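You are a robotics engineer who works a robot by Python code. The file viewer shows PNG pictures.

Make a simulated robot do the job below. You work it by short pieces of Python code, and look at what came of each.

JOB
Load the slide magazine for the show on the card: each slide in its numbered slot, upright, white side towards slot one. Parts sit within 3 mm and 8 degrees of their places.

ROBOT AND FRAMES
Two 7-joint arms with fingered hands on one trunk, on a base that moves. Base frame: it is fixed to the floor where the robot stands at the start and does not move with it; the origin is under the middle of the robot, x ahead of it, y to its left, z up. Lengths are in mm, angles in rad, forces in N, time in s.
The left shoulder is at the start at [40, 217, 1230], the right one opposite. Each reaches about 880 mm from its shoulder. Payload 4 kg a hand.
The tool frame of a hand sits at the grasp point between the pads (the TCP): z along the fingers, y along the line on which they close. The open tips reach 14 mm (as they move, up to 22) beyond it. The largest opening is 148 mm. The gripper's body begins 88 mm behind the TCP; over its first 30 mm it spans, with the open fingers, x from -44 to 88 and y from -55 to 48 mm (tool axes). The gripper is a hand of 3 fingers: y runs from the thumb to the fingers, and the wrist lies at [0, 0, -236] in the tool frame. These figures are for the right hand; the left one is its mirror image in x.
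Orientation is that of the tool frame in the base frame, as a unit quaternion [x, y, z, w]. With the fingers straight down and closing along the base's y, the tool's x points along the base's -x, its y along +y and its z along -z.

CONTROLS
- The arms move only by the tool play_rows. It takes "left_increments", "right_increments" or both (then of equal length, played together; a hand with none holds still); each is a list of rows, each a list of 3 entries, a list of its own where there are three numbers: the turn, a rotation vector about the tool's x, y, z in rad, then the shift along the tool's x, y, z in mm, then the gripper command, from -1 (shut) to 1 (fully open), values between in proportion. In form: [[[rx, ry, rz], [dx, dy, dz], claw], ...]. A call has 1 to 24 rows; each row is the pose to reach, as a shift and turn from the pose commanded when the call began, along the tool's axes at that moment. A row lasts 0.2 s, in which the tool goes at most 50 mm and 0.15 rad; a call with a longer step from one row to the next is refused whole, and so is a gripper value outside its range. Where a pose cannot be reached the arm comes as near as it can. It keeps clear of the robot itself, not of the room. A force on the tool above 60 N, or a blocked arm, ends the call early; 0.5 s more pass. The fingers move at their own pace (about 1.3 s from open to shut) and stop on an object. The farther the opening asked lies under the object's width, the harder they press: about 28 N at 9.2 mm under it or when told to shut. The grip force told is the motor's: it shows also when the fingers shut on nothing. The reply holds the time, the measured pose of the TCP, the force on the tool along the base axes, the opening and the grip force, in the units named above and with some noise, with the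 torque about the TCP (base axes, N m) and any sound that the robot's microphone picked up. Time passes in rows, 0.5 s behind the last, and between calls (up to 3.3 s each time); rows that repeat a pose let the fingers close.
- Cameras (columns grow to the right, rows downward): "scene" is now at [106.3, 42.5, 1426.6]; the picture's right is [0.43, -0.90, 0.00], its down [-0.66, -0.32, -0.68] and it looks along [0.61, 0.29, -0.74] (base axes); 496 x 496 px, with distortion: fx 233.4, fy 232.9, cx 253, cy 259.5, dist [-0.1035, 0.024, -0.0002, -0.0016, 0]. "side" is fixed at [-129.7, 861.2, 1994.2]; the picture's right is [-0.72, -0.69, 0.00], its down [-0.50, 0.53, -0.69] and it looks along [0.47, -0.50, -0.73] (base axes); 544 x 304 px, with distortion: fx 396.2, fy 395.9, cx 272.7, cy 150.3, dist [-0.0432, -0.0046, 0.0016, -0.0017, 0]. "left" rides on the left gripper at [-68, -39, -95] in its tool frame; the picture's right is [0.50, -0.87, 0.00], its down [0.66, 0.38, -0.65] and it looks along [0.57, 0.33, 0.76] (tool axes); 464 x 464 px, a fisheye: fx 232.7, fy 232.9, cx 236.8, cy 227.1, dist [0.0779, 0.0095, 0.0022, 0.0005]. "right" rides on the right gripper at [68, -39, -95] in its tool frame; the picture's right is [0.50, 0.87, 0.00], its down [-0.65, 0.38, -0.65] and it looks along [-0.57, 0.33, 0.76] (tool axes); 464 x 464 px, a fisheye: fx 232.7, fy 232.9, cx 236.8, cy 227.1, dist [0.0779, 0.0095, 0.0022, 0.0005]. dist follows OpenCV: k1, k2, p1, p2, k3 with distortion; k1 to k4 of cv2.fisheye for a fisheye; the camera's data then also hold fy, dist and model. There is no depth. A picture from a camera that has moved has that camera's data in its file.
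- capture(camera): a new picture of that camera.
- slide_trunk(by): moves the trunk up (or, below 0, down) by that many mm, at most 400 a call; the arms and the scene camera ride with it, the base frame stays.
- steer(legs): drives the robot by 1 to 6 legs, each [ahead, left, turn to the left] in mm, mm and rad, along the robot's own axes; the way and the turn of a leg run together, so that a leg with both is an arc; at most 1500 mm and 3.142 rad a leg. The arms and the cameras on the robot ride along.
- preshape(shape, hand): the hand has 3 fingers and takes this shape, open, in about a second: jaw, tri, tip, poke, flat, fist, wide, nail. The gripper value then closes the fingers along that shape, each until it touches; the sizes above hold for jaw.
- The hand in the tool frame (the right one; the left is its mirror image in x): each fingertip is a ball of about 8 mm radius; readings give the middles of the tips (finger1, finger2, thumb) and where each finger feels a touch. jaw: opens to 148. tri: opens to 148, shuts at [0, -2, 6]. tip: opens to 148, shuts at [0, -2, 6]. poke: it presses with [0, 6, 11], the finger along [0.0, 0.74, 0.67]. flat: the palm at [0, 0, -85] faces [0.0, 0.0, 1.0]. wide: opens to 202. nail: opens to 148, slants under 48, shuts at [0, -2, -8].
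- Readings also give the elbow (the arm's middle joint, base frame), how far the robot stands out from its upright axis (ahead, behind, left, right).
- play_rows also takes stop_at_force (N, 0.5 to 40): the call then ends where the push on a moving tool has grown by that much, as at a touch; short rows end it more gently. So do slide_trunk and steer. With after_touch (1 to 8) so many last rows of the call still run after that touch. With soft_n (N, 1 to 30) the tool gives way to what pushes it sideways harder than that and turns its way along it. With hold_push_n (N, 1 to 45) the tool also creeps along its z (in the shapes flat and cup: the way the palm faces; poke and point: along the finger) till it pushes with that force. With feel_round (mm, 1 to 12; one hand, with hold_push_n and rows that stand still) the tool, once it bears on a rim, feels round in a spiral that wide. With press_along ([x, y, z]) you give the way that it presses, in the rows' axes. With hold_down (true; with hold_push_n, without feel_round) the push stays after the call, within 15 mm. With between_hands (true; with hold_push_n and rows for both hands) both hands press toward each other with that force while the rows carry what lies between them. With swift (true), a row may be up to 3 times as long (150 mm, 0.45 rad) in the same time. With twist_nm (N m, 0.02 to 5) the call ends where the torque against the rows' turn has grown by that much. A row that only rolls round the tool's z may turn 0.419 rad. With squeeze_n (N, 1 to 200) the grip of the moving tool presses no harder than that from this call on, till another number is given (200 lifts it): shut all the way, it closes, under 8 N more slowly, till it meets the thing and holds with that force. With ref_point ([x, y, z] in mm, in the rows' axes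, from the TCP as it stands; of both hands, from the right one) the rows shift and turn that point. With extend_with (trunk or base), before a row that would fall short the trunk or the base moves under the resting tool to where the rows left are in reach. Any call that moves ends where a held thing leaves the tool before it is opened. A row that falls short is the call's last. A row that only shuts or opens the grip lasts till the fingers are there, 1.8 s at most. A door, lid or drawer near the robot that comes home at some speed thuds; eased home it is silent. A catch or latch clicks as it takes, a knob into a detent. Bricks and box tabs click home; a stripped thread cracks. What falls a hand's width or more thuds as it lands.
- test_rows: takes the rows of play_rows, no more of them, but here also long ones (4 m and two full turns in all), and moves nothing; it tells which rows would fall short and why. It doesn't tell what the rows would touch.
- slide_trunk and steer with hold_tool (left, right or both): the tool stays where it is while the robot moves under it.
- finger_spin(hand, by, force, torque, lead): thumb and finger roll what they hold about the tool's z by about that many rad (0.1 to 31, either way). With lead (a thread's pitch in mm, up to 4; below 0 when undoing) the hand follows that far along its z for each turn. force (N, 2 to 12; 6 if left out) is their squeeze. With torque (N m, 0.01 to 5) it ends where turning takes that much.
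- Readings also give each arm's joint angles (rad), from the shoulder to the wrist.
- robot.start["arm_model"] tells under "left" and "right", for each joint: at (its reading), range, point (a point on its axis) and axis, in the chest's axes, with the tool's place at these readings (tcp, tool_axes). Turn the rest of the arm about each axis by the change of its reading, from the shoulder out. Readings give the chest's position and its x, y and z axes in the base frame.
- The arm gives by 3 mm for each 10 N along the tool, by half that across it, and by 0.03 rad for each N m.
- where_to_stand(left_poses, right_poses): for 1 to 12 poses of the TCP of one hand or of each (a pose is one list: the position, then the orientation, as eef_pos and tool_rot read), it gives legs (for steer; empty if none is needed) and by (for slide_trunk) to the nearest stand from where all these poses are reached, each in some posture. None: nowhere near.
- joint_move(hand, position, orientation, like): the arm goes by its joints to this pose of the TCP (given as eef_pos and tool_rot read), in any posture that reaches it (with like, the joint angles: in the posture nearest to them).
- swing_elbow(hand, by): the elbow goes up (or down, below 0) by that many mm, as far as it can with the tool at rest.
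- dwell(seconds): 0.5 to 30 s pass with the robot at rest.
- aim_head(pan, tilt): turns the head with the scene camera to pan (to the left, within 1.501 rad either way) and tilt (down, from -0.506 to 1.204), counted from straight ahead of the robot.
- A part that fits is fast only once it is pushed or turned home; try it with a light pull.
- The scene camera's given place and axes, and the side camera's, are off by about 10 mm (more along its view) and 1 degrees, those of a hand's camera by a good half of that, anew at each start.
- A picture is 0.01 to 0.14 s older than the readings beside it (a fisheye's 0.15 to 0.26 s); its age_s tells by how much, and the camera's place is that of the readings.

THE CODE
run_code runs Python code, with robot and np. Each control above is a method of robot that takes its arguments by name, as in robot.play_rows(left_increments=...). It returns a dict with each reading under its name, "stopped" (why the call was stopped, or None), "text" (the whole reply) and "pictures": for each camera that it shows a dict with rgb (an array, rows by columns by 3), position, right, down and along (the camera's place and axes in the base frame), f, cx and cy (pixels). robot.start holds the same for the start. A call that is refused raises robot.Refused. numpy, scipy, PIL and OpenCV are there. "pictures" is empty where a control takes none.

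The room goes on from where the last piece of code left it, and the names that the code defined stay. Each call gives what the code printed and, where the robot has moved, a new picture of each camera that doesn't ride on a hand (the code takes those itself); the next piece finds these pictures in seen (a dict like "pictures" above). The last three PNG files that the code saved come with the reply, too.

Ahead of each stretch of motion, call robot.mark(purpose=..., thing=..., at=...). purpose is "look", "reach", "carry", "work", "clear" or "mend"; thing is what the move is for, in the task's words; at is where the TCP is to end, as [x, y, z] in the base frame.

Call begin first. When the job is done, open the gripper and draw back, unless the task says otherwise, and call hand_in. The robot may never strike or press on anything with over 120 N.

Request:
begin()

```text
The code runs in /workdir/runs/start0.
clock: 0.0
left_eef_pos: [287.6, 436.5, 1131.1]
left_tool_rot: [-0.001, 1.0, -0.001, 0.0]
left_contact_force: [0.1, 0.2, 0.9]
left_moment: [-0.01, -0.01, -0.02]
left_opening: 148.1
left_finger_force: 0.1
left_shape: jaw
left_fingertips: [[-70.9, 40.6, 5.6], [70.9, 41.0, 6.2], [-0.4, -82.2, 5.9]]
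left_joint angles: [0.278, 1.946, -0.063, 2.197, -1.738, 1.864, -1.607]
left_elbow: [34.3, 554.0, 1362.8]
right_eef_pos: [379.5, 46.9, 1241.8]
right_tool_rot: [0.0, 1.0, 0.001, -0.001]
right_contact_force: [0.2, -0.1, 0.2]
right_moment: [0.01, -0.04, -0.04]
right_opening: 147.8
right_finger_force: 0.1
right_shape: jaw
right_fingertips: [[70.6, 42.0, 6.2], [-70.4, 41.3, 6.2], [0.1, -81.7, 5.9]]
right_joint angles: [2.068, 0.105, -1.375, 1.609, -1.845, 2.215, 2.391]
right_elbow: [357.2, -225.8, 1411.1]
trunk travel left (down, up): [-400.0, 106.0]
robot x, y, heading: [0.9, -0.8, 0.0]
stands out: [463.0, 276.0, 639.0, 284.0]
chest position: [4.1, 2.1, 1229.2]
chest axes: [[1.0, 0.0, -0.0032], [0.0, 1.0, -0.0021], [0.0032, 0.0021, 1.0]]
head pan, tilt: [0.449, 0.826]
at 0 s; pictures: scene, side
```

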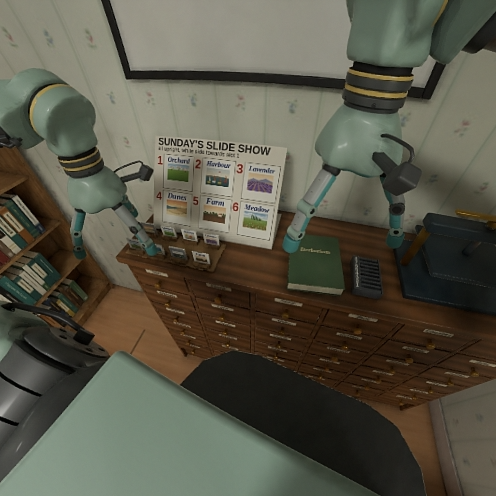

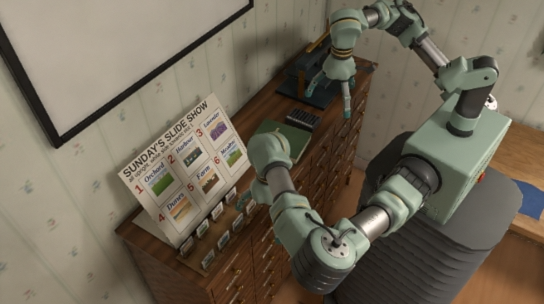

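```python
import cv2, os
from PIL import Image
print(robot.start.keys())
print({k:v for k,v in robot.start.items() if k not in('pictures','text')})
P={}
for c in ['scene','side','left','right']:
    r=robot.capture(camera=c)
    P[c]=r['pictures'][c]
    print(c,{k:v for k,v in P[c].items() if k!='rgb'})
def save(img,name,s=2,box=None):
    if box is not None:
        x0,y0,x1,y1=box; img=img[y0:y1,x0:x1]
    img=cv2.resize(img,None,fx=s,fy=s,interpolation=cv2.INTER_CUBIC)
    Image.fromarray(img).save(name)
save(P['scene']['rgb'],'a.png',4,(110,120,400,320))
save(P['left']['rgb'],'b.png',2)
save(P['right']['rgb'],'c.png',2)
```

```text
dict_keys(['stopped', 'text', 'clock', 'left_eef_pos', 'left_tool_rot', 'left_contact_force', 'left_moment', 'left_opening', 'left_finger_force', 'left_shape', 'left_fingertips', 'left_joint angles', 'left_elbow', 'right_eef_pos', 'right_tool_rot', 'right_contact_force', 'right_moment', 'right_opening', 'right_finger_force', 'right_shape', 'right_fingertips', 'right_joint angles', 'right_elbow', 'trunk travel left (down, up)', 'robot x, y, heading', 'stands out', 'chest position', 'chest axes', 'head pan, tilt', 'pictures', 'arm_model'])
{'stopped': None, 'clock': 0.0, 'left_eef_pos': [287.6, 436.5, 1131.1], 'left_tool_rot': [-0.001, 1.0, -0.001, 0.0], 'left_contact_force': [0.1, 0.2, 0.9], 'left_moment': [-0.01, -0.01, -0.02], 'left_opening': 148.1, 'left_finger_force': 0.1, 'left_shape': 'jaw', 'left_fingertips': [[-70.9, 40.6, 5.6], [70.9, 41.0, 6.2], [-0.4, -82.2, 5.9]], 'left_joint angles': [0.278, 1.946, -0.063, 2.197, -1.738, 1.864, -1.607], 'left_elbow': [34.3, 554.0, 1362.8], 'right_eef_pos': [379.5, 46.9, 1241.8], 'right_tool_rot': [0.0, 1.0, 0.001, -0.001], 'right_contact_force': [0.2, -0.1, 0.2], 'right_moment': [0.01, -0.04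, -0.04], 'right_opening': 147.8, 'right_finger_force': 0.1, 'right_shape': 'jaw', 'right_fingertips': [[70.6, 42.0, 6.2], [-70.4, 41.3, 6.2], [0.1, -81.7, 5.9]], 'right_joint angles': [2.068, 0.105, -1.375, 1.609, -1.845, 2.215, 2.391], 'right_elbow': [357.2, -225.8, 1411.1], 'trunk travel left (down, up)': [-400.0, 106.0], 'robot x, y, heading': [0.9, -0.8, 0.0], 'stands out': [463.0, 276.0, 639.0, 284.0], 'chest position': [4.1, 2.1, 1229.2], 'chest axes': [[1.0, 0.0, -0.0032], [0.0, 1.0, -0.0021], [0.0032, 0.0021, 1.0]], 'head pan, tilt': [0.449, 0.826], 'arm_model': {'left': {'at': [0.27786, 1.94657, -0.06248, 2.19737, -1.7387, 1.86384, -1.60745], 'range': [[-1.15192, 2.96706], [-0.40143, 2.56563], [-2.56563, 2.56563], [0.03491, 2.51327], [-2.86234, 2.86234], [-2.86234, 2.86234], [-3.00197, 3.00197]], 'point': [[36.0, 143.8, 1.2], [36.0, 214.0, 1.4], [24.9, 315.8, 40.2], [28.2, 554.1, 137.5], [118.4, 530.3, 147.5], [278.8, 430.8, 142.0], [279.2, 430.9, 87.0]], 'axis': [[0.0, -1.0, -0.0021], [0.9608, -0.0006, 0.2773], [0.1018, -0.9295, -0.3546], [0.1975, 0.3682, -0.9085], [-0.8495, 0.5269, 0.0289], [-0.0357, 0.8643, 0.5017], [-0.0068, -0.0021, 1.0]], 'slides': [False, False, False, False, False, False, False], 'tcp': [280.4, 431.3, -93.6], 'tool_axes': [[-1.0, -0.0006, -0.0068], [-0.0006, 1.0, 0.0021], [0.0068, 0.0021, -1.0]]}, 'right': {'at': [2.06769, 0.10472, -1.37549, 1.60832, -1.84411, 2.21482, 2.3911], 'range': [[-1.15192, 2.96706], [-0.40143, 2.56563], [-2.56563, 2.56563], [0.03491, 2.51327], [-2.86234, 2.86234], [-2.86234, 2.86234], [-3.00197, 3.00197]], 'point': [[36.0, -149.0, 0.6], [36.0, -219.2, 0.5], [131.7, -230.7, 52.7], [354.7, -228.4, 181.2], [377.7, -143.5, 213.9], [371.0, 41.4, 252.3], [371.2, 41.6, 197.3]], 'axis': [[0.0, -1.0, -0.0021], [0.4795,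 0.0019, -0.8776], [0.8727, -0.1055, 0.4766], [-0.4882, -0.1947, 0.8508], [-0.0359, 0.9784, 0.2034], [-0.6309, 0.5923, -0.5012], [0.0051, 0.0037, -1.0]], 'slides': [False, False, False, False, False, False, False], 'tcp': [372.1, 42.2, 16.6], 'tool_axes': [[-1.0, -0.0003, -0.0051], [-0.0003, 1.0, 0.0036], [0.0051, 0.0037, -1.0]]}}}
scene {'position': array([ 106.3,   42.5, 1426.6]), 'right': array([ 4.342e-01, -9.008e-01,  5.000e-04]), 'down': array([-0.6645, -0.3207, -0.675 ]), 'along': array([ 0.6082,  0.2928, -0.7378]), 'f': 233.4, 'cx': 253.0, 'cy': 259.5, 'fy': 232.9, 'dist': array([-0.1035,  0.024 , -0.0002, -0.0016,  0.    ]), 'model': 'radial', 'age_s': 0.041}
side {'position': array([-129.7,  861.2, 1994.2]), 'right': array([-0.7245, -0.6893,  0.    ]), 'down': array([-0.5019,  0.5275, -0.6855]), 'along': array([ 0.4725, -0.4966, -0.7281]), 'f': 396.2, 'cx': 272.7, 'cy': 150.3, 'fy': 395.9, 'dist': array([-0.0432, -0.0046,  0.0016, -0.0017,  0.    ]), 'model': 'radial', 'age_s': 0.039}
left {'position': array([ 355.3,  397.6, 1226.4]), 'right': array([-0.4999, -0.8661,  0.0012]), 'down': array([-0.6552,  0.379 ,  0.6535]), 'along': array([-0.5665,  0.3258, -0.7569]), 'f': 232.7, 'cx': 236.8, 'cy': 227.1, 'fy': 232.9, 'dist': array([0.0779, 0.0095, 0.0022, 0.0005]), 'model': 'fisheye', 'age_s': 0.229}
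right {'position': array([ 313.5,    8.8, 1337.4]), 'right': array([-5.005e-01,  8.657e-01, -7.000e-04]), 'down': array([0.6548, 0.3791, 0.6539]), 'along': array([ 0.5664,  0.3268, -0.7566]), 'f': 232.7, 'cx': 236.8, 'cy': 227.1, 'fy': 232.9, 'dist': array([0.0779, 0.0095, 0.0022, 0.0005]), 'model': 'fisheye', 'age_s': 0.209}
at 0 s; pictures: a.png, b.png, c.png
```

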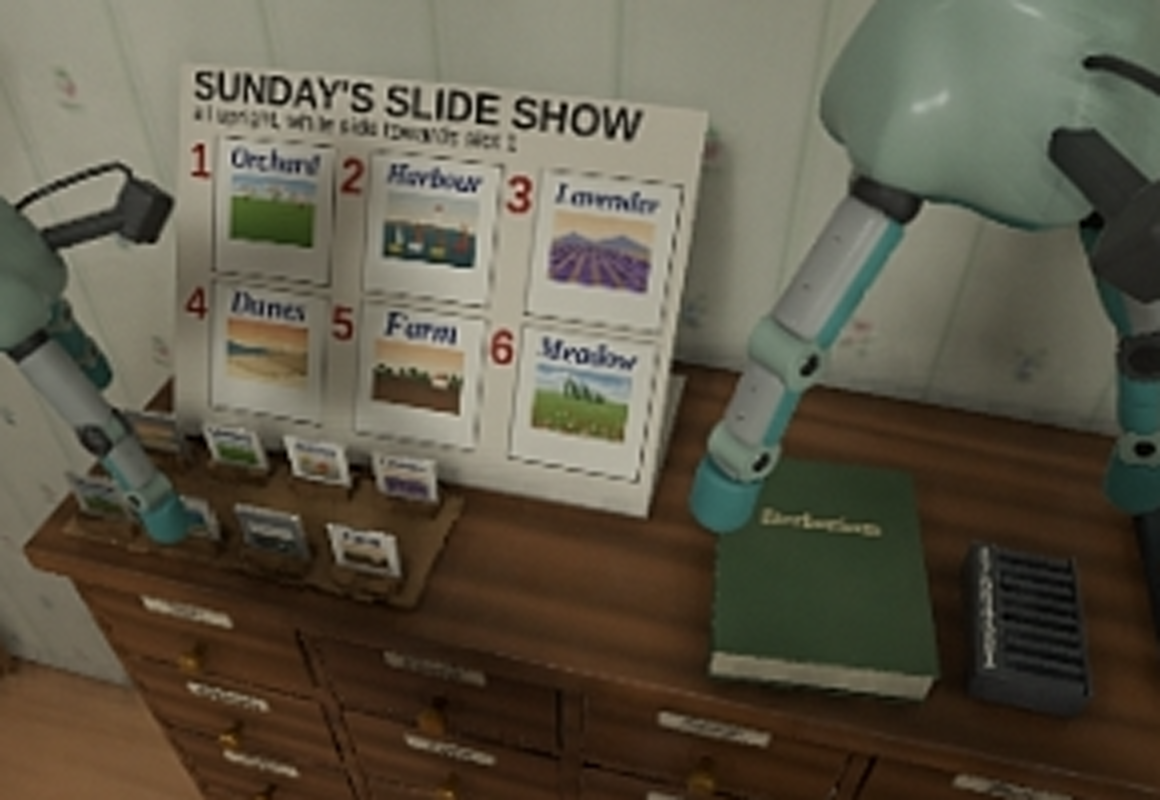

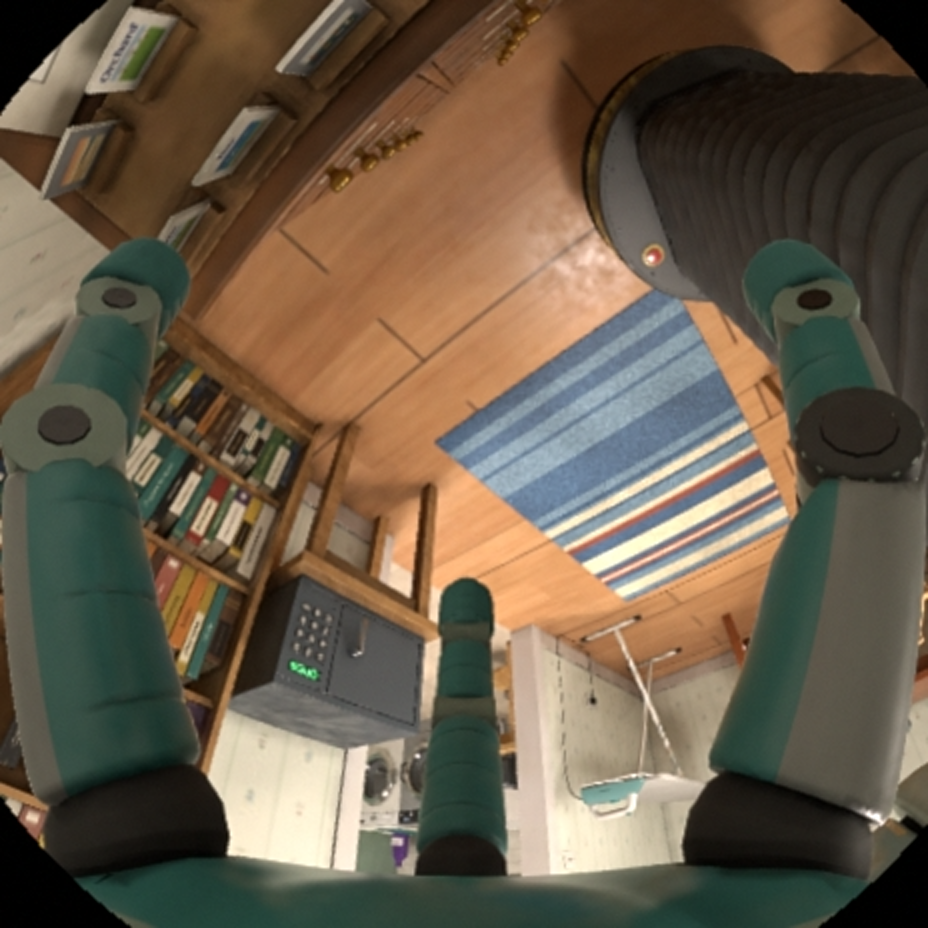

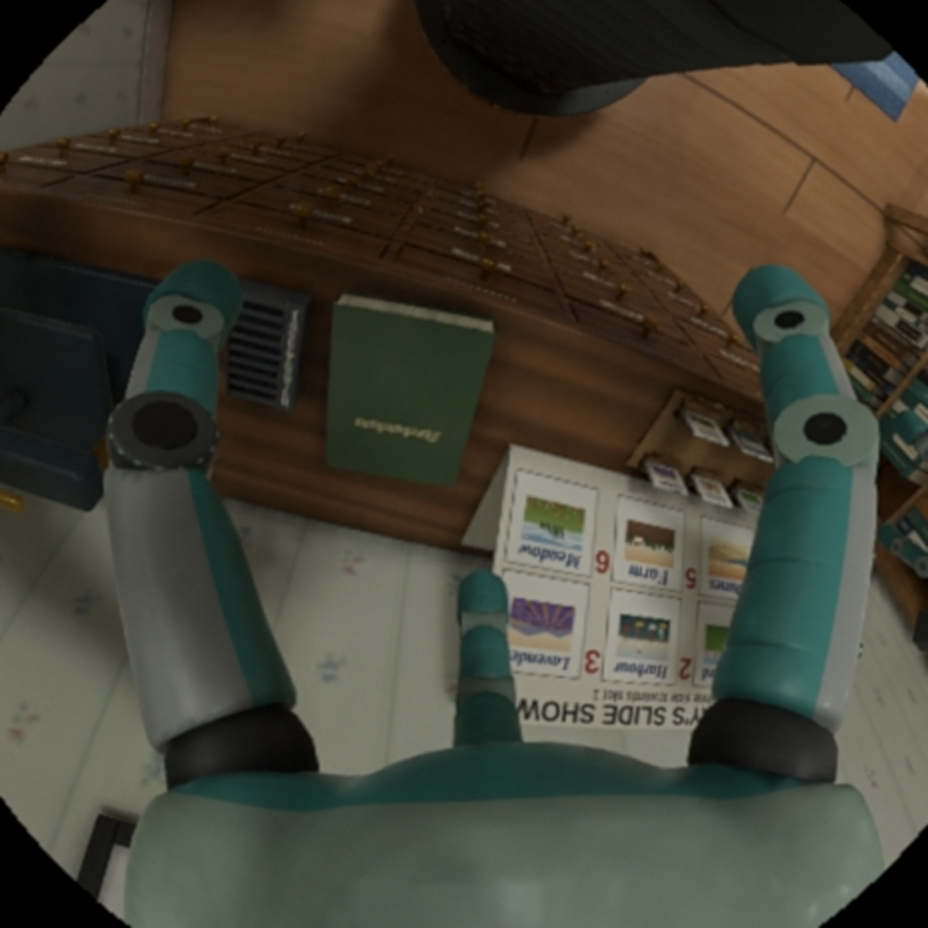

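```python
from scipy.spatial.transform import Rotation as Rot
def cap(c,n=6):
    ps=[robot.capture(camera=c)['pictures'][c] for _ in range(n)]
    p=dict(ps[-1]); p['rgb']=np.clip(np.mean([q['rgb'].astype(float) for q in ps],0)+.5,0,255).astype(np.uint8)
    for k in ['position','right','down','along']:
        p[k]=np.mean([q[k] for q in ps],0)
    return p
def Kof(p): return np.array([[p['f'],0,p['cx']],[0,p['fy'],p['cy']],[0,0,1.]])
def Rof(p):
    M=np.array([p['right'],p['down'],p['along']],float)
    u,s,vt=np.linalg.svd(M); return u@vt
def proj(p,X):
    X=np.atleast_2d(np.array(X,float)); Xc=(X-p['position'])@Rof(p).T
    if p['model']=='fisheye':
        r=np.hypot(Xc[:,0],Xc[:,1])+1e-12; th=np.arctan2(r,Xc[:,2]); k=p['dist']
        td=th*(1+k[0]*th**2+k[1]*th**4+k[2]*th**6+k[3]*th**8)
        return np.c_[p['f']*td*Xc[:,0]/r+p['cx'],p['fy']*td*Xc[:,1]/r+p['cy']]
    x=Xc[:,0]/Xc[:,2]; y=Xc[:,1]/Xc[:,2]; k1,k2,p1,p2,k3=p['dist']; r2=x*x+y*y
    d=1+k1*r2+k2*r2**2+k3*r2**3
    return np.c_[p['f']*(x*d+2*p1*x*y+p2*(r2+2*x*x))+p['cx'],p['fy']*(y*d+p1*(r2+2*y*y)+2*p2*x*y)+p['cy']]
def ray(p,uv):
    u,v=uv
    if p['model']=='fisheye':
        x=(u-p['cx'])/p['f']; y=(v-p['cy'])/p['fy']; td=np.hypot(x,y)+1e-12; th=td; k=p['dist']
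        for _ in range(30):
            f=th*(1+k[0]*th**2+k[1]*th**4+k[2]*th**6+k[3]*th**8)-td
            th-=f/(1+3*k[0]*th**2+5*k[1]*th**4+7*k[2]*th**6+9*k[3]*th**8)
        d=np.array([np.sin(th)*x/td,np.sin(th)*y/td,np.cos(th)])
    else:
        q=cv2.undistortPointsIter(np.array([[[u,v]]],float),Kof(p),np.array(p['dist'],float),None,None,(3,50,1e-9))[0,0]
        d=np.array([q[0],q[1],1.]); d/=np.linalg.norm(d)
    return Rof(p).T@d
def onz(p,uv,z):
    d=ray(p,uv); return p['position']+d*(z-p['position'][2])/d[2]
def tri(obs):
    A=np.zeros((3,3)); b=np.zeros(3)
    for p,uv in obs:
        d=ray(p,uv); M=np.eye(3)-np.outer(d,d); A+=M; b+=M@p['position']
    X=np.linalg.solve(A,b)
    return X,[np.round(proj(p,X)[0]-uv,1) for p,uv in obs]
def zoom(p,box,s,name,gain=1.0,grid=10,pts=None):
    x0,y0,x1,y1=box; img=p['rgb'][y0:y1,x0:x1].astype(float)
    img=np.clip(255*(img/255)**(1/gain),0,255).astype(np.uint8)
    img=cv2.resize(img,None,fx=s,fy=s,interpolation=cv2.INTER_CUBIC)
    img=np.ascontiguousarray(img)
    if grid:
        for x in range((x0//grid+1)*grid,x1,grid):
            X=int((x-x0+.5)*s); cv2.line(img,(X,0),(X,8),(255,255,0),1); cv2.putText(img,str(x),(X-12,20),0,.38,(255,255,0),1)
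        for y in range((y0//grid+1)*grid,y1,grid):
            Y=int((y-y0+.5)*s); cv2.line(img,(0,Y),(8,Y),(255,255,0),1); cv2.putText(img,str(y),(10,Y+4),0,.38,(255,255,0),1)
    if pts is not None:
        for u,v in pts:
            cv2.drawMarker(img,(int((u-x0+.5)*s),int((v-y0+.5)*s)),(255,0,0),cv2.MARKER_CROSS,9,1)
    if name: Image.fromarray(img).save(name)
    return img
np.set_printoptions(precision=2,suppress=True,linewidth=150)
P0={c:cap(c,8) for c in ['scene','side','left','right']}
zoom(P0['scene'],(115,205,235,285),10,'a.png',1.3)
zoom(P0['left'],(0,0,210,150),6,'b.png',1.3)
zoom(P0['side'],(160,170,270,280),9,'c.png',1.3)
```

```text
at 0 s; pictures: a.png, b.png, c.png
```

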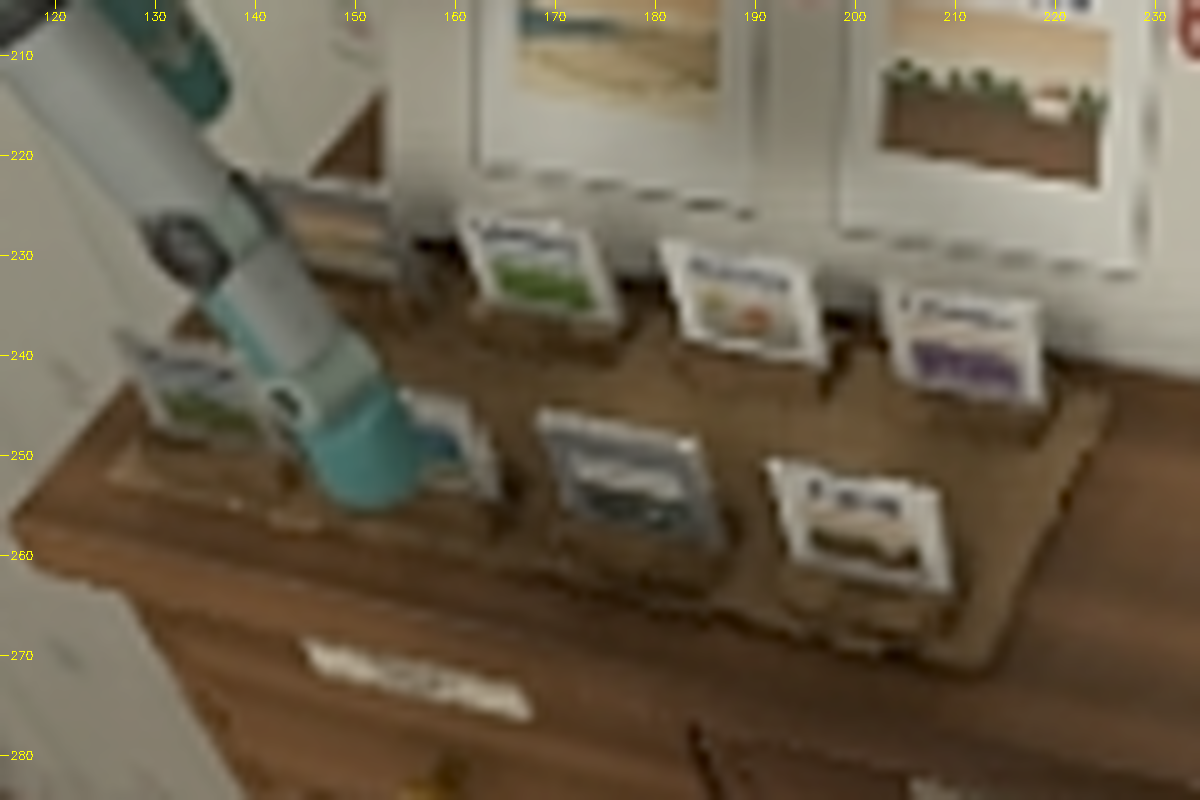

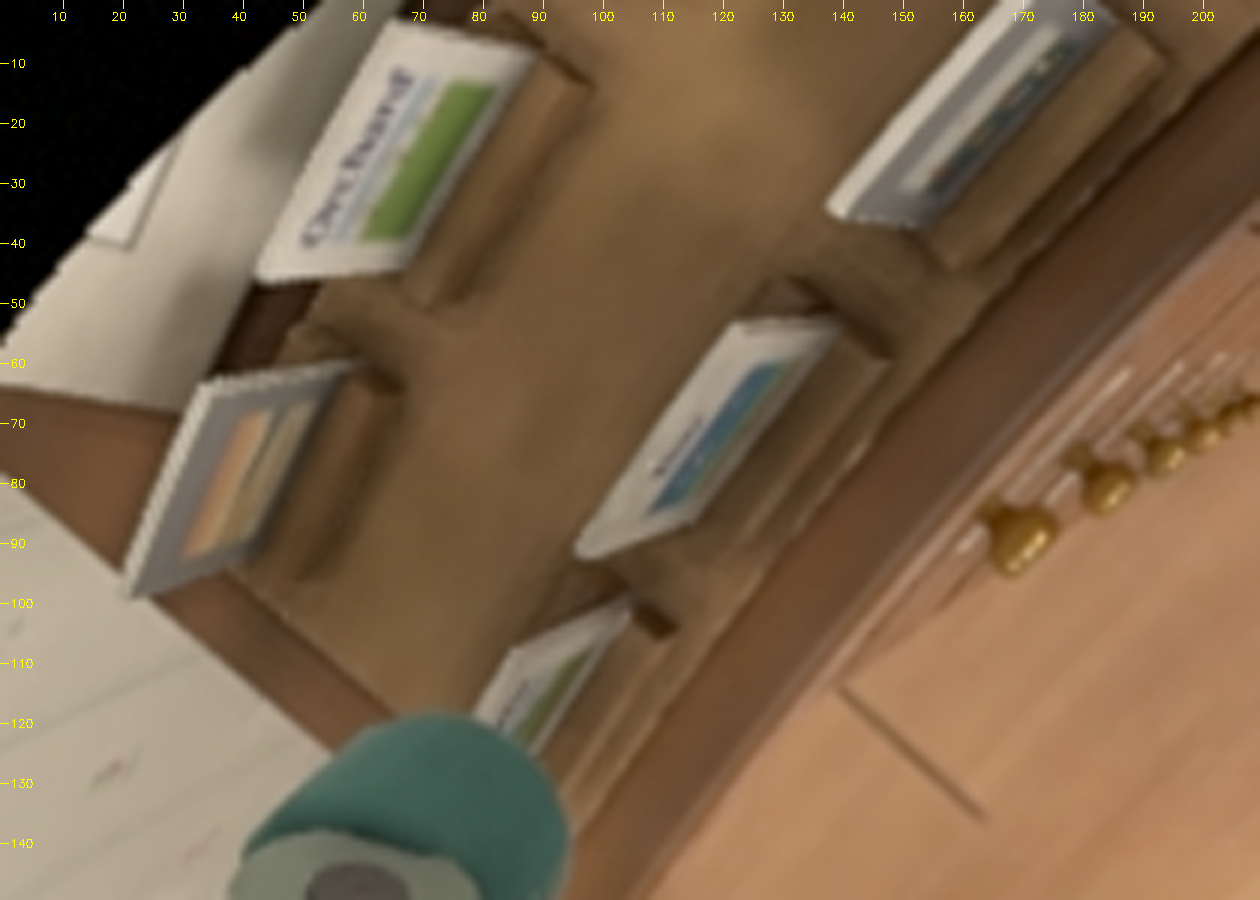

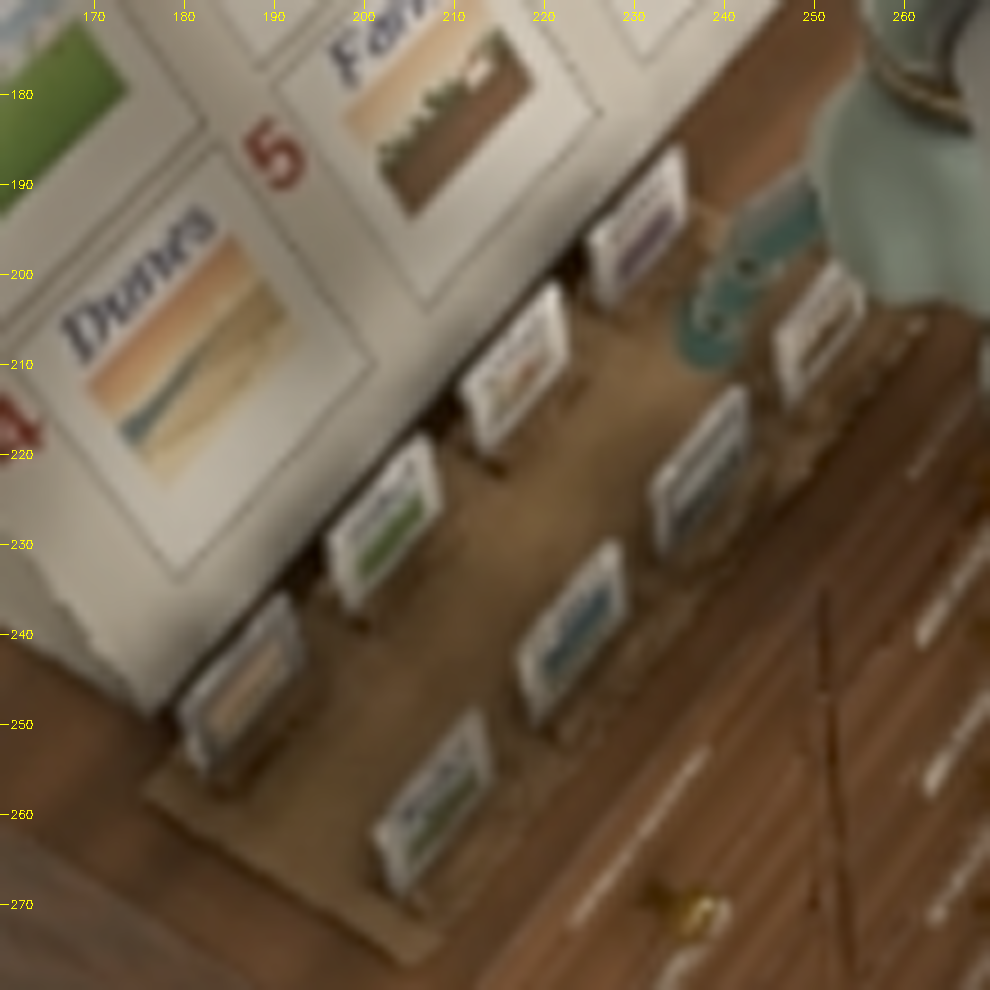

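```python
S,L,D,Rr=P0['scene'],P0['left'],P0['side'],P0['right']
def zs(x,y): return (115+x/10-.5,205+y/10-.5)
def zl(x,y): return (x/6-.5,y/6-.5)
def zd(x,y): return (160+x/9-.5,170+y/9-.5)
C={'B2L':[(S,zs(457,205)),(L,zl(255,278)),(D,zd(327,540))],
'B2R':[(S,zs(585,220)),(L,zl(390,20)),(D,zd(425,437))],
'B1L':[(L,zl(125,597)),(D,zd(182,710))],
'B1R':[(S,zs(388,188)),(L,zl(203,382)),(D,zd(285,597))],
'F2L':[(L,zl(577,550)),(D,zd(520,655))],
'F2R':[(S,zs(468,397)),(L,zl(735,322)),(D,zd(615,542))],
'F3L':[(S,zs(538,412)),(L,zl(830,210)),(D,zd(652,490))],
'F3R':[(S,zs(697,437)),(D,zd(742,388))],
'F4L':[(S,zs(768,460)),(D,zd(775,335))],
'B4L':[(S,zs(882,280)),(D,zd(588,235))],
'B4R':[(S,zs(1040,292)),(D,zd(680,148))],
'F1L':[(S,zs(115,332)),(D,zd(377,825))],
'F1R':[(L,zl(510,650)),(D,zd(478,712))],
}
for k,o in C.items(): print(k,*tri(o))
zoom(S,(335,245,400,310),14,'a.png',1.6,5)
zoom(Rr,(100,130,180,215),11,'b.png',1.6,5)
zoom(D,(270,90,335,145),14,'c.png',1.6,5)
```

```text
B2L [488.56 555.89 966.94] [array([-1.5,  0.1]), array([ 6.9, -0.2]), array([-2., -2.])]
B2R [496.55 506.43 969.83] [array([-0.7,  0.7]), array([6.2, 3.9]), array([-2. , -2.6])]
B1L [468.66 629.47 971.53] [array([5.4, 2.7]), array([-1.7, -1.9])]
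B1R [482.84 579.02 968.49] [array([-1.5,  0.6]), array([6.8, 0.8]), array([-2.3, -2.6])]
F2L [406.   541.65 967.76] [array([5.3, 2.5]), array([-1.9, -1.2])]
F2R [419.27 490.08 965.9 ] [array([-1.3,  1.2]), array([4.9, 0.6]), array([-2.3, -1.9])]
F3L [424.28 466.96 965.03] [array([-0.9,  1.3]), array([3.3, 1.2]), array([-1.8, -1.7])]
F3R [431.19 416.15 966.76] [array([-1.3,  2.3]), array([-1.2, -2. ])]
F4L [436.14 393.65 966.3 ] [array([-0.8,  1.4]), array([-0.7, -1.2])]
B4L [515.79 409.27 965.  ] [array([-0.6,  1. ]), array([-0.5, -1. ])]
B4R [522.71 359.7  969.16] [array([-1.3,  2.1]), array([-1., -2.])]
F1L [394.43 609.13 963.65] [array([-1. ,  1.7]), array([-1.2, -1.7])]
F1R [400.34 565.28 969.53] [array([6.1, 2.7]), array([-2.2, -1.4])]
at 0 s; pictures: a.png, b.png, c.png
```

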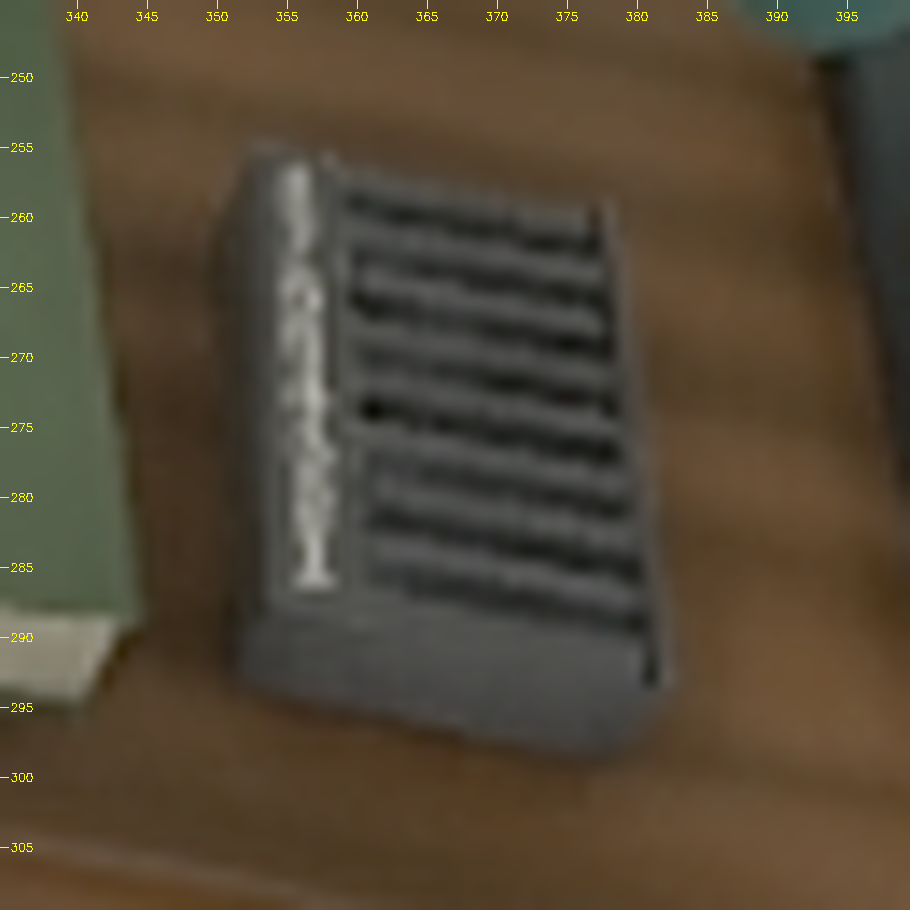

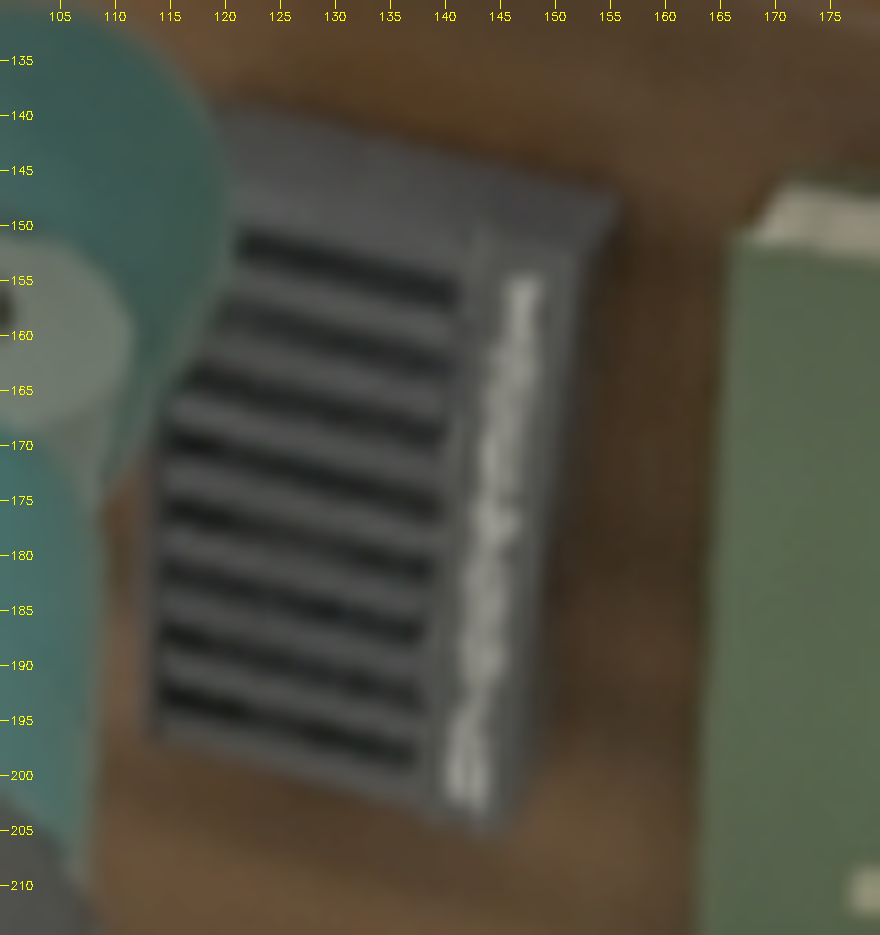

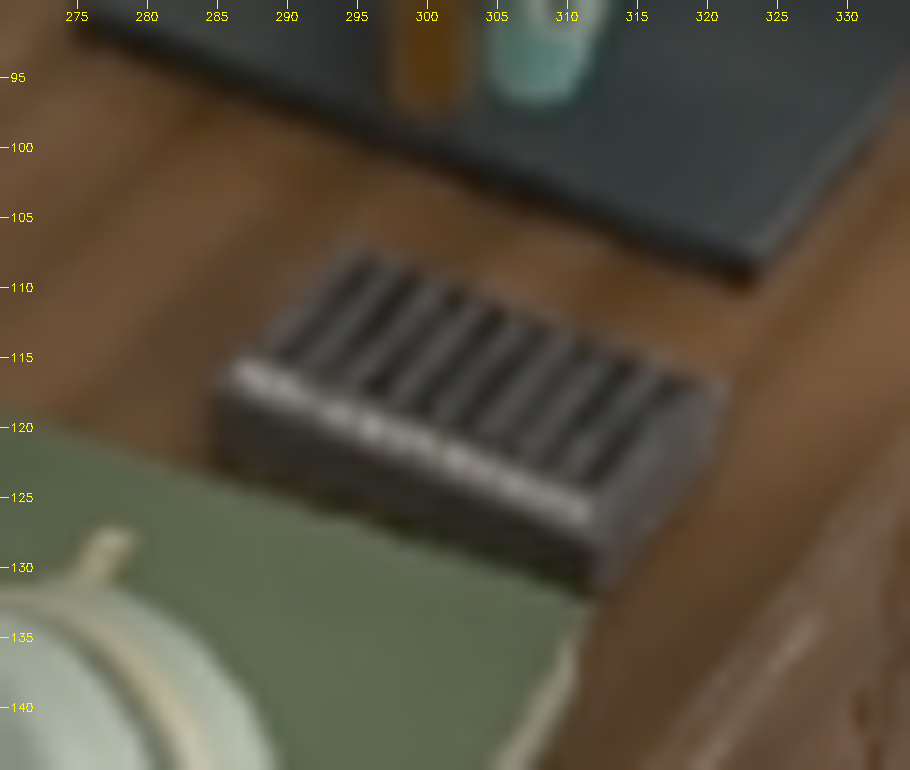

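```python
def z1(x,y): return (335+x/14-.5,245+y/14-.5)
def z2(x,y): return (100+x/11-.5,130+y/11-.5)
def z3(x,y): return (270+x/14-.5,90+y/14-.5)
C2={'nearleft_top':[(S,z1(268,605)),(Rr,z2(580,250)),(D,z3(597,528))],
'farleft_top':[(S,z1(262,150)),(Rr,z2(505,838)),(D,z3(220,378))],
'farright_top':[(S,z1(615,205)),(Rr,z2(140,738)),(D,z3(355,240))],
'nearright_top':[(S,z1(678,690)),(D,z3(727,385))],
'nearleft_bot':[(S,z1(240,680)),(Rr,z2(625,200)),(D,z3(597,595))],
'one':[(S,z1(312,580)),(Rr,z2(523,288)),(D,z3(578,512))],
'eight':[(S,z1(297,175)),(Rr,z2(467,790)),(D,z3(250,375))],
}
for k,o in C2.items(): print(k,*tri(o))
zoom(S,(110,120,320,290),6,'a.png',1.2,10)
zoom(Rr,(200,170,400,380),5,'b.png',1.2,10)
zoom(D,(100,80,300,290),5,'c.png',1.2,10)
```

```text
nearleft_top [523.66 -43.67 949.76] [array([0.9, 0.1]), array([ 1.3, -0.4]), array([-0.3, -0.2])]
farleft_top [644.19 -21.34 947.81] [array([ 0.2, -0.5]), array([ 1. , -2.1]), array([-0.5, -0.7])]
farright_top [656.24 -92.77 949.87] [array([0.4, 0.3]), array([ 1.8, -1.5]), array([-0.4, -1.1])]
nearright_top [ 533.24 -113.45  951.53] [array([-0.2,  0.3]), array([-0.1, -0.2])]
nearleft_bot [523.1  -44.19 926.17] [array([0.2, 0.2]), array([ 0.7, -1.1]), array([-0.5, -0.5])]
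one [537.13 -51.17 943.88] [array([0.8, 0.4]), array([ 1.5, -0.8]), array([-0.5, -0.5])]
eight [640.64 -30.46 945.47] [array([0.4, 0.1]), array([ 1.3, -1.2]), array([-0.4, -0.8])]
at 0 s; pictures: a.png, b.png, c.png
```

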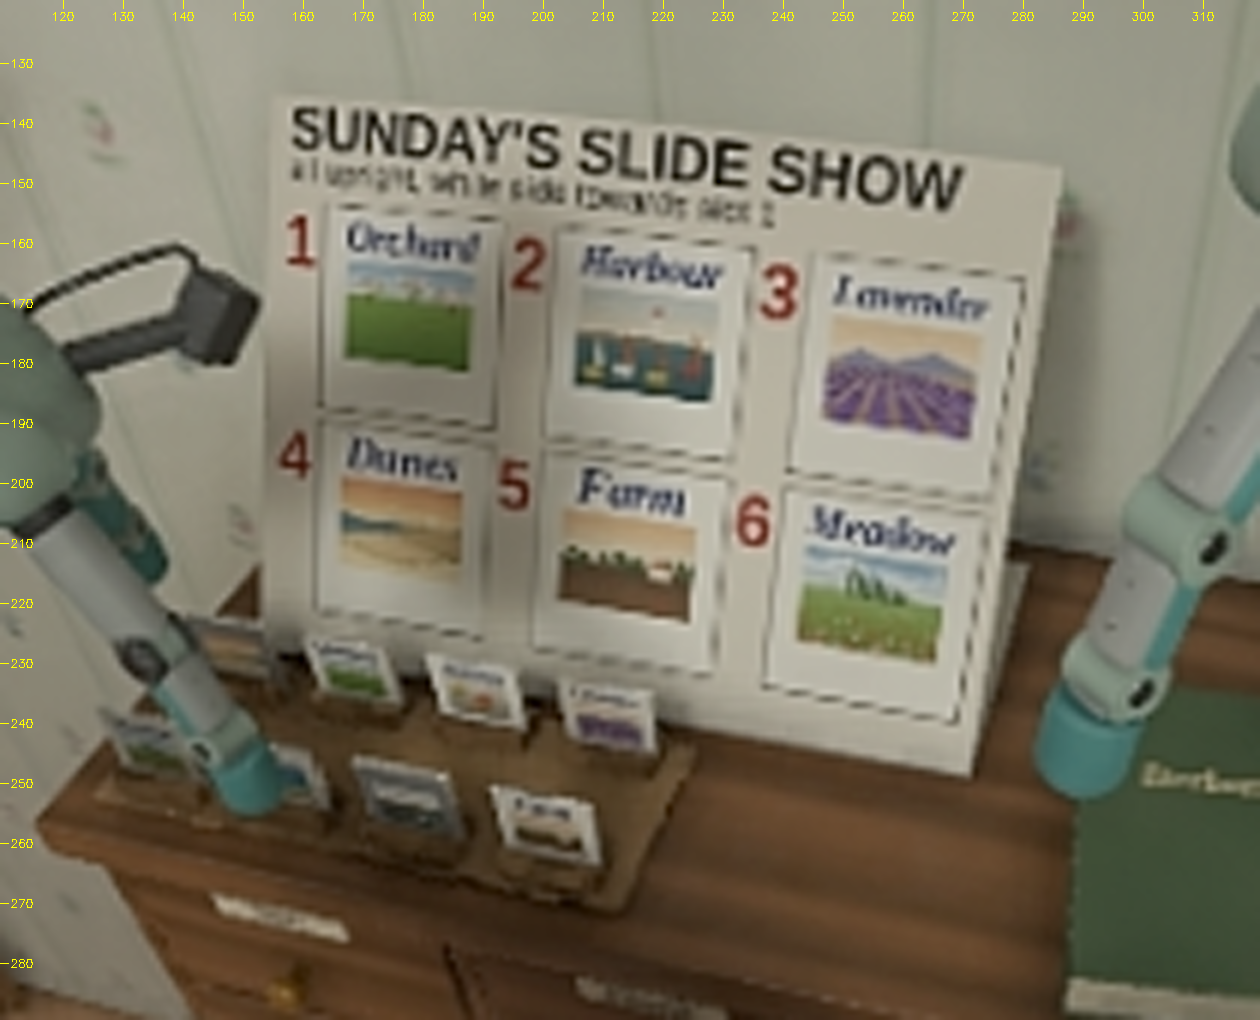

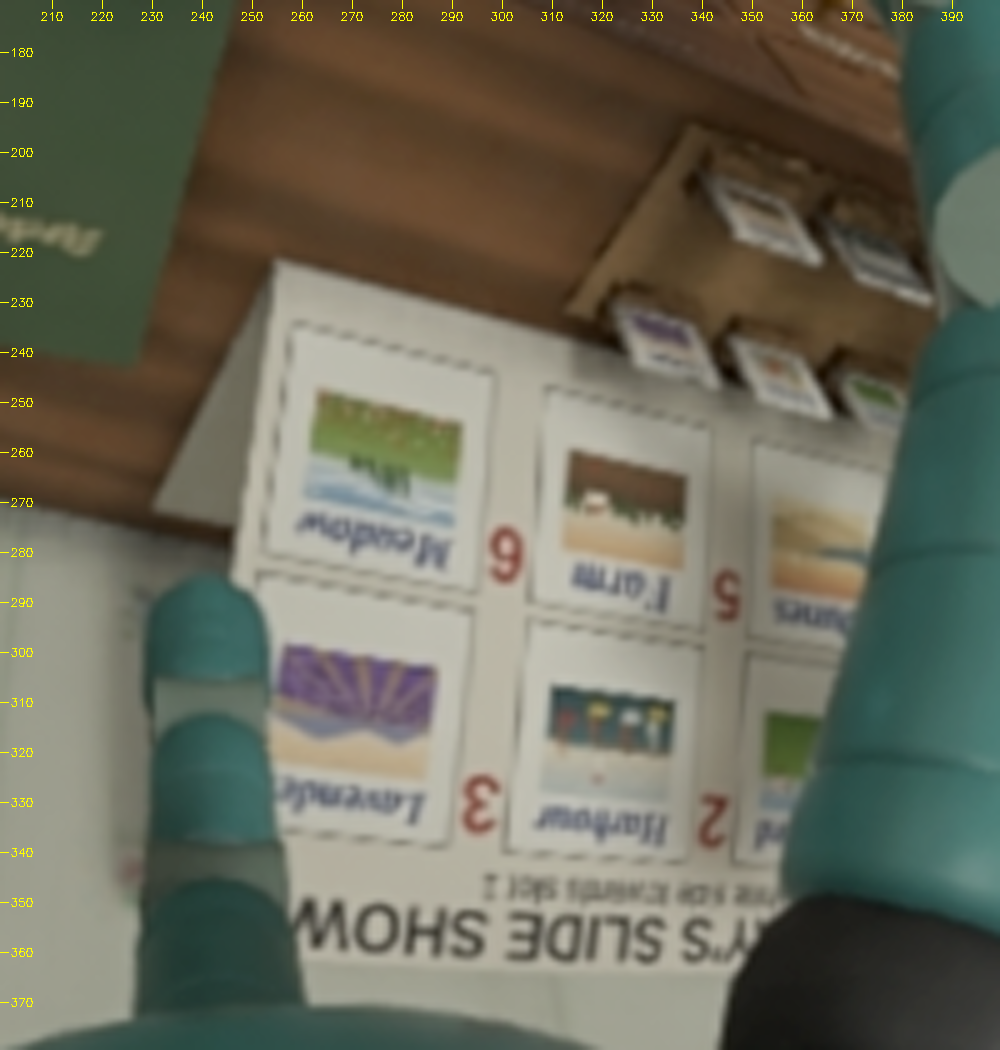

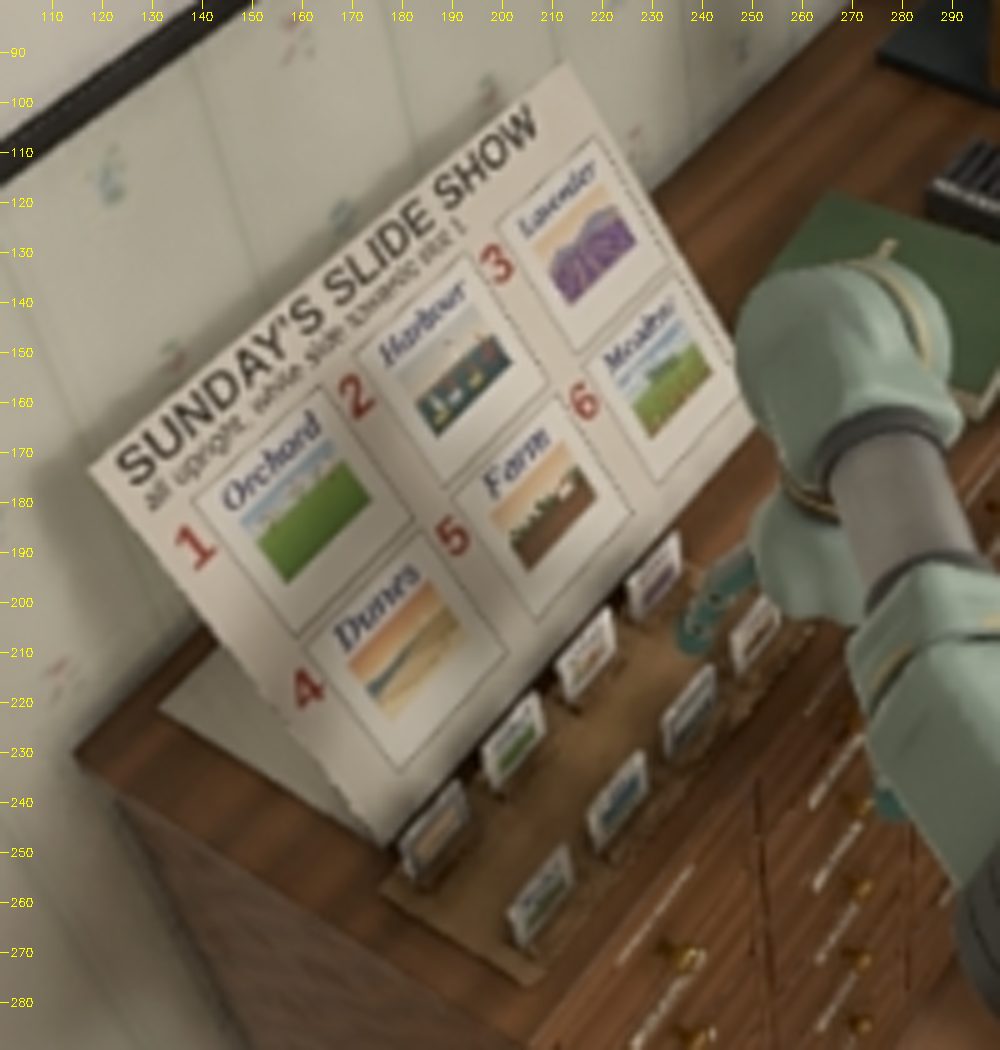

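```python
def z1(x,y): return (110+x/6-.5,120+y/6-.5)
def z2(x,y): return (200+x/5-.5,170+y/5-.5)
def z3(x,y): return (100+x/5-.5,80+y/5-.5)
C3={'cardTL':[(S,z1(272,95)),(D,z3(88,468))],
'cardTR':[(S,z1(1063,167)),(D,z3(567,62))],
'cardBR':[(S,z1(972,775)),(Rr,z2(277,260))],
'cardBL':[(L,zl(205,415)),(D,z3(380,848))],
'n3':[(S,z1(778,292)),(Rr,z2(481,803)),(D,z3(497,263))],
'n6':[(S,z1(752,521)),(Rr,z2(506,555)),(D,z3(584,401))],
'n5':[(S,z1(513,485)),(Rr,z2(728,594)),(D,z3(453,537))],
'n2':[(S,z1(528,264)),(Rr,z2(712,820)),(D,z3(354,395))],
'rackBR':[(S,z1(697,745)),(Rr,z2(568,312))],
'rackFR':[(S,z1(622,915)),(Rr,z2(690,125))],
'rackFL':[(S,z1(95,795)),(D,z3(530,985))],
'F4R':[(S,z1(582,797)),(Rr,z2(740,232))],
'F4L':[(S,z1(490,787)),(Rr,z2(823,265)),(D,zd(775,335))],
'B4R':[(S,zs(1040,292)),(D,zd(680,148)),(Rr,z2(640,358))],
'B4L':[(S,zs(882,280)),(D,zd(588,235)),(Rr,z2(722,388))],
'cab_FL':[(S,z1(35,820))],
}
for k,o in C3.items():
    if len(o)>1: print(k,*tri(o))
    else: print(k,onz(*o[0],920))
for uv in [(116,256),(200,283),(330,303),(490,345),(285,211),(350,220)]: print(uv,onz(S,uv,918))
for uv in [(296,237),(337,237),(344,289),(288,283),(397,250),(403,297),(457,250),(490,215)]: print(uv,onz(S,uv,940))
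```

```text
cardTL [ 656.67  651.45 1171.02] [array([-0.5,  0.9]), array([-0.3, -1.1])]
cardTR [ 733.37  242.32 1171.96] [array([-0.4,  0.5]), array([-0. , -0.5])]
cardBR [582.38 210.48 929.25] [array([-0.3, -0.5]), array([-0.3, -0.7])]
cardBL [506.41 627.23 915.61] [array([3.6, 2.1]), array([-1.3, -1.4])]
n3 [ 669.4   363.15 1116.72] [array([-1.6, -1. ]), array([-0.9, -2.5]), array([-0. , -1.3])]
n6 [ 614.39  352.45 1018.99] [array([-1.3, -0.3]), array([-0.6, -2.1]), array([-0.4, -1.4])]
n5 [ 588.13  483.17 1018.81] [array([-2. , -0.1]), array([-1.1, -1.8]), array([-0.4, -1.7])]
n2 [ 644.04  494.   1116.1 ] [array([-2. , -0.7]), array([-1.3, -2.2]), array([-0. , -1.5])]
rackBR [529.91 338.61 943.06] [array([-0.3, -0.8]), array([-0.3, -1. ])]
rackFR [424.8  318.24 935.93] [array([-0.5, -1.1]), array([-0.6, -1.5])]
rackFL [374.59 619.91 913.73] [array([-1.2,  2. ]), array([-1.5, -2. ])]
F4R [436.92 337.   989.13] [array([-0., -0.]), array([-0., -0.])]
F4L [433.29 395.38 972.36] [array([-2.2,  0.2]), array([-1.4, -1.7]), array([-0.6, -1.5])]
B4R [519.19 361.06 973.8 ] [array([-2.5,  1.5]), array([-0.6, -2.1]), array([-1.4, -0.5])]
B4L [511.82 411.02 972.13] [array([-2.2, -0.1]), array([-0.3, -1.3]), array([-1.6, -1.6])]
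cab_FL [352.12 631.43 920.  ]
(116, 256) [354.56 632.34 918.  ]
(200, 283) [384.83 336.31 918.  ]
(330, 303) [475.06   1.18 918.  ]
(490, 345) [ 522.08 -389.63  918.  ]
(285, 211) [795.12 243.45 918.  ]
(350, 220) [850.54  14.02 918.  ]
(296, 237) [651.51 156.19 940.  ]
(337, 237) [709.44  38.68 940.  ]
(344, 289) [516.37 -20.5  940.  ]
(288, 283) [472.27 117.73 940.  ]
(397, 250) [ 735.15 -145.43  940.  ]
(403, 297) [ 557.15 -168.61  940.  ]
(457, 250) [ 827.76 -333.87  940.  ]
(490, 215) [1120.36 -494.36  940.  ]
at 0 s; pictures: none, as the robot has not moved
```

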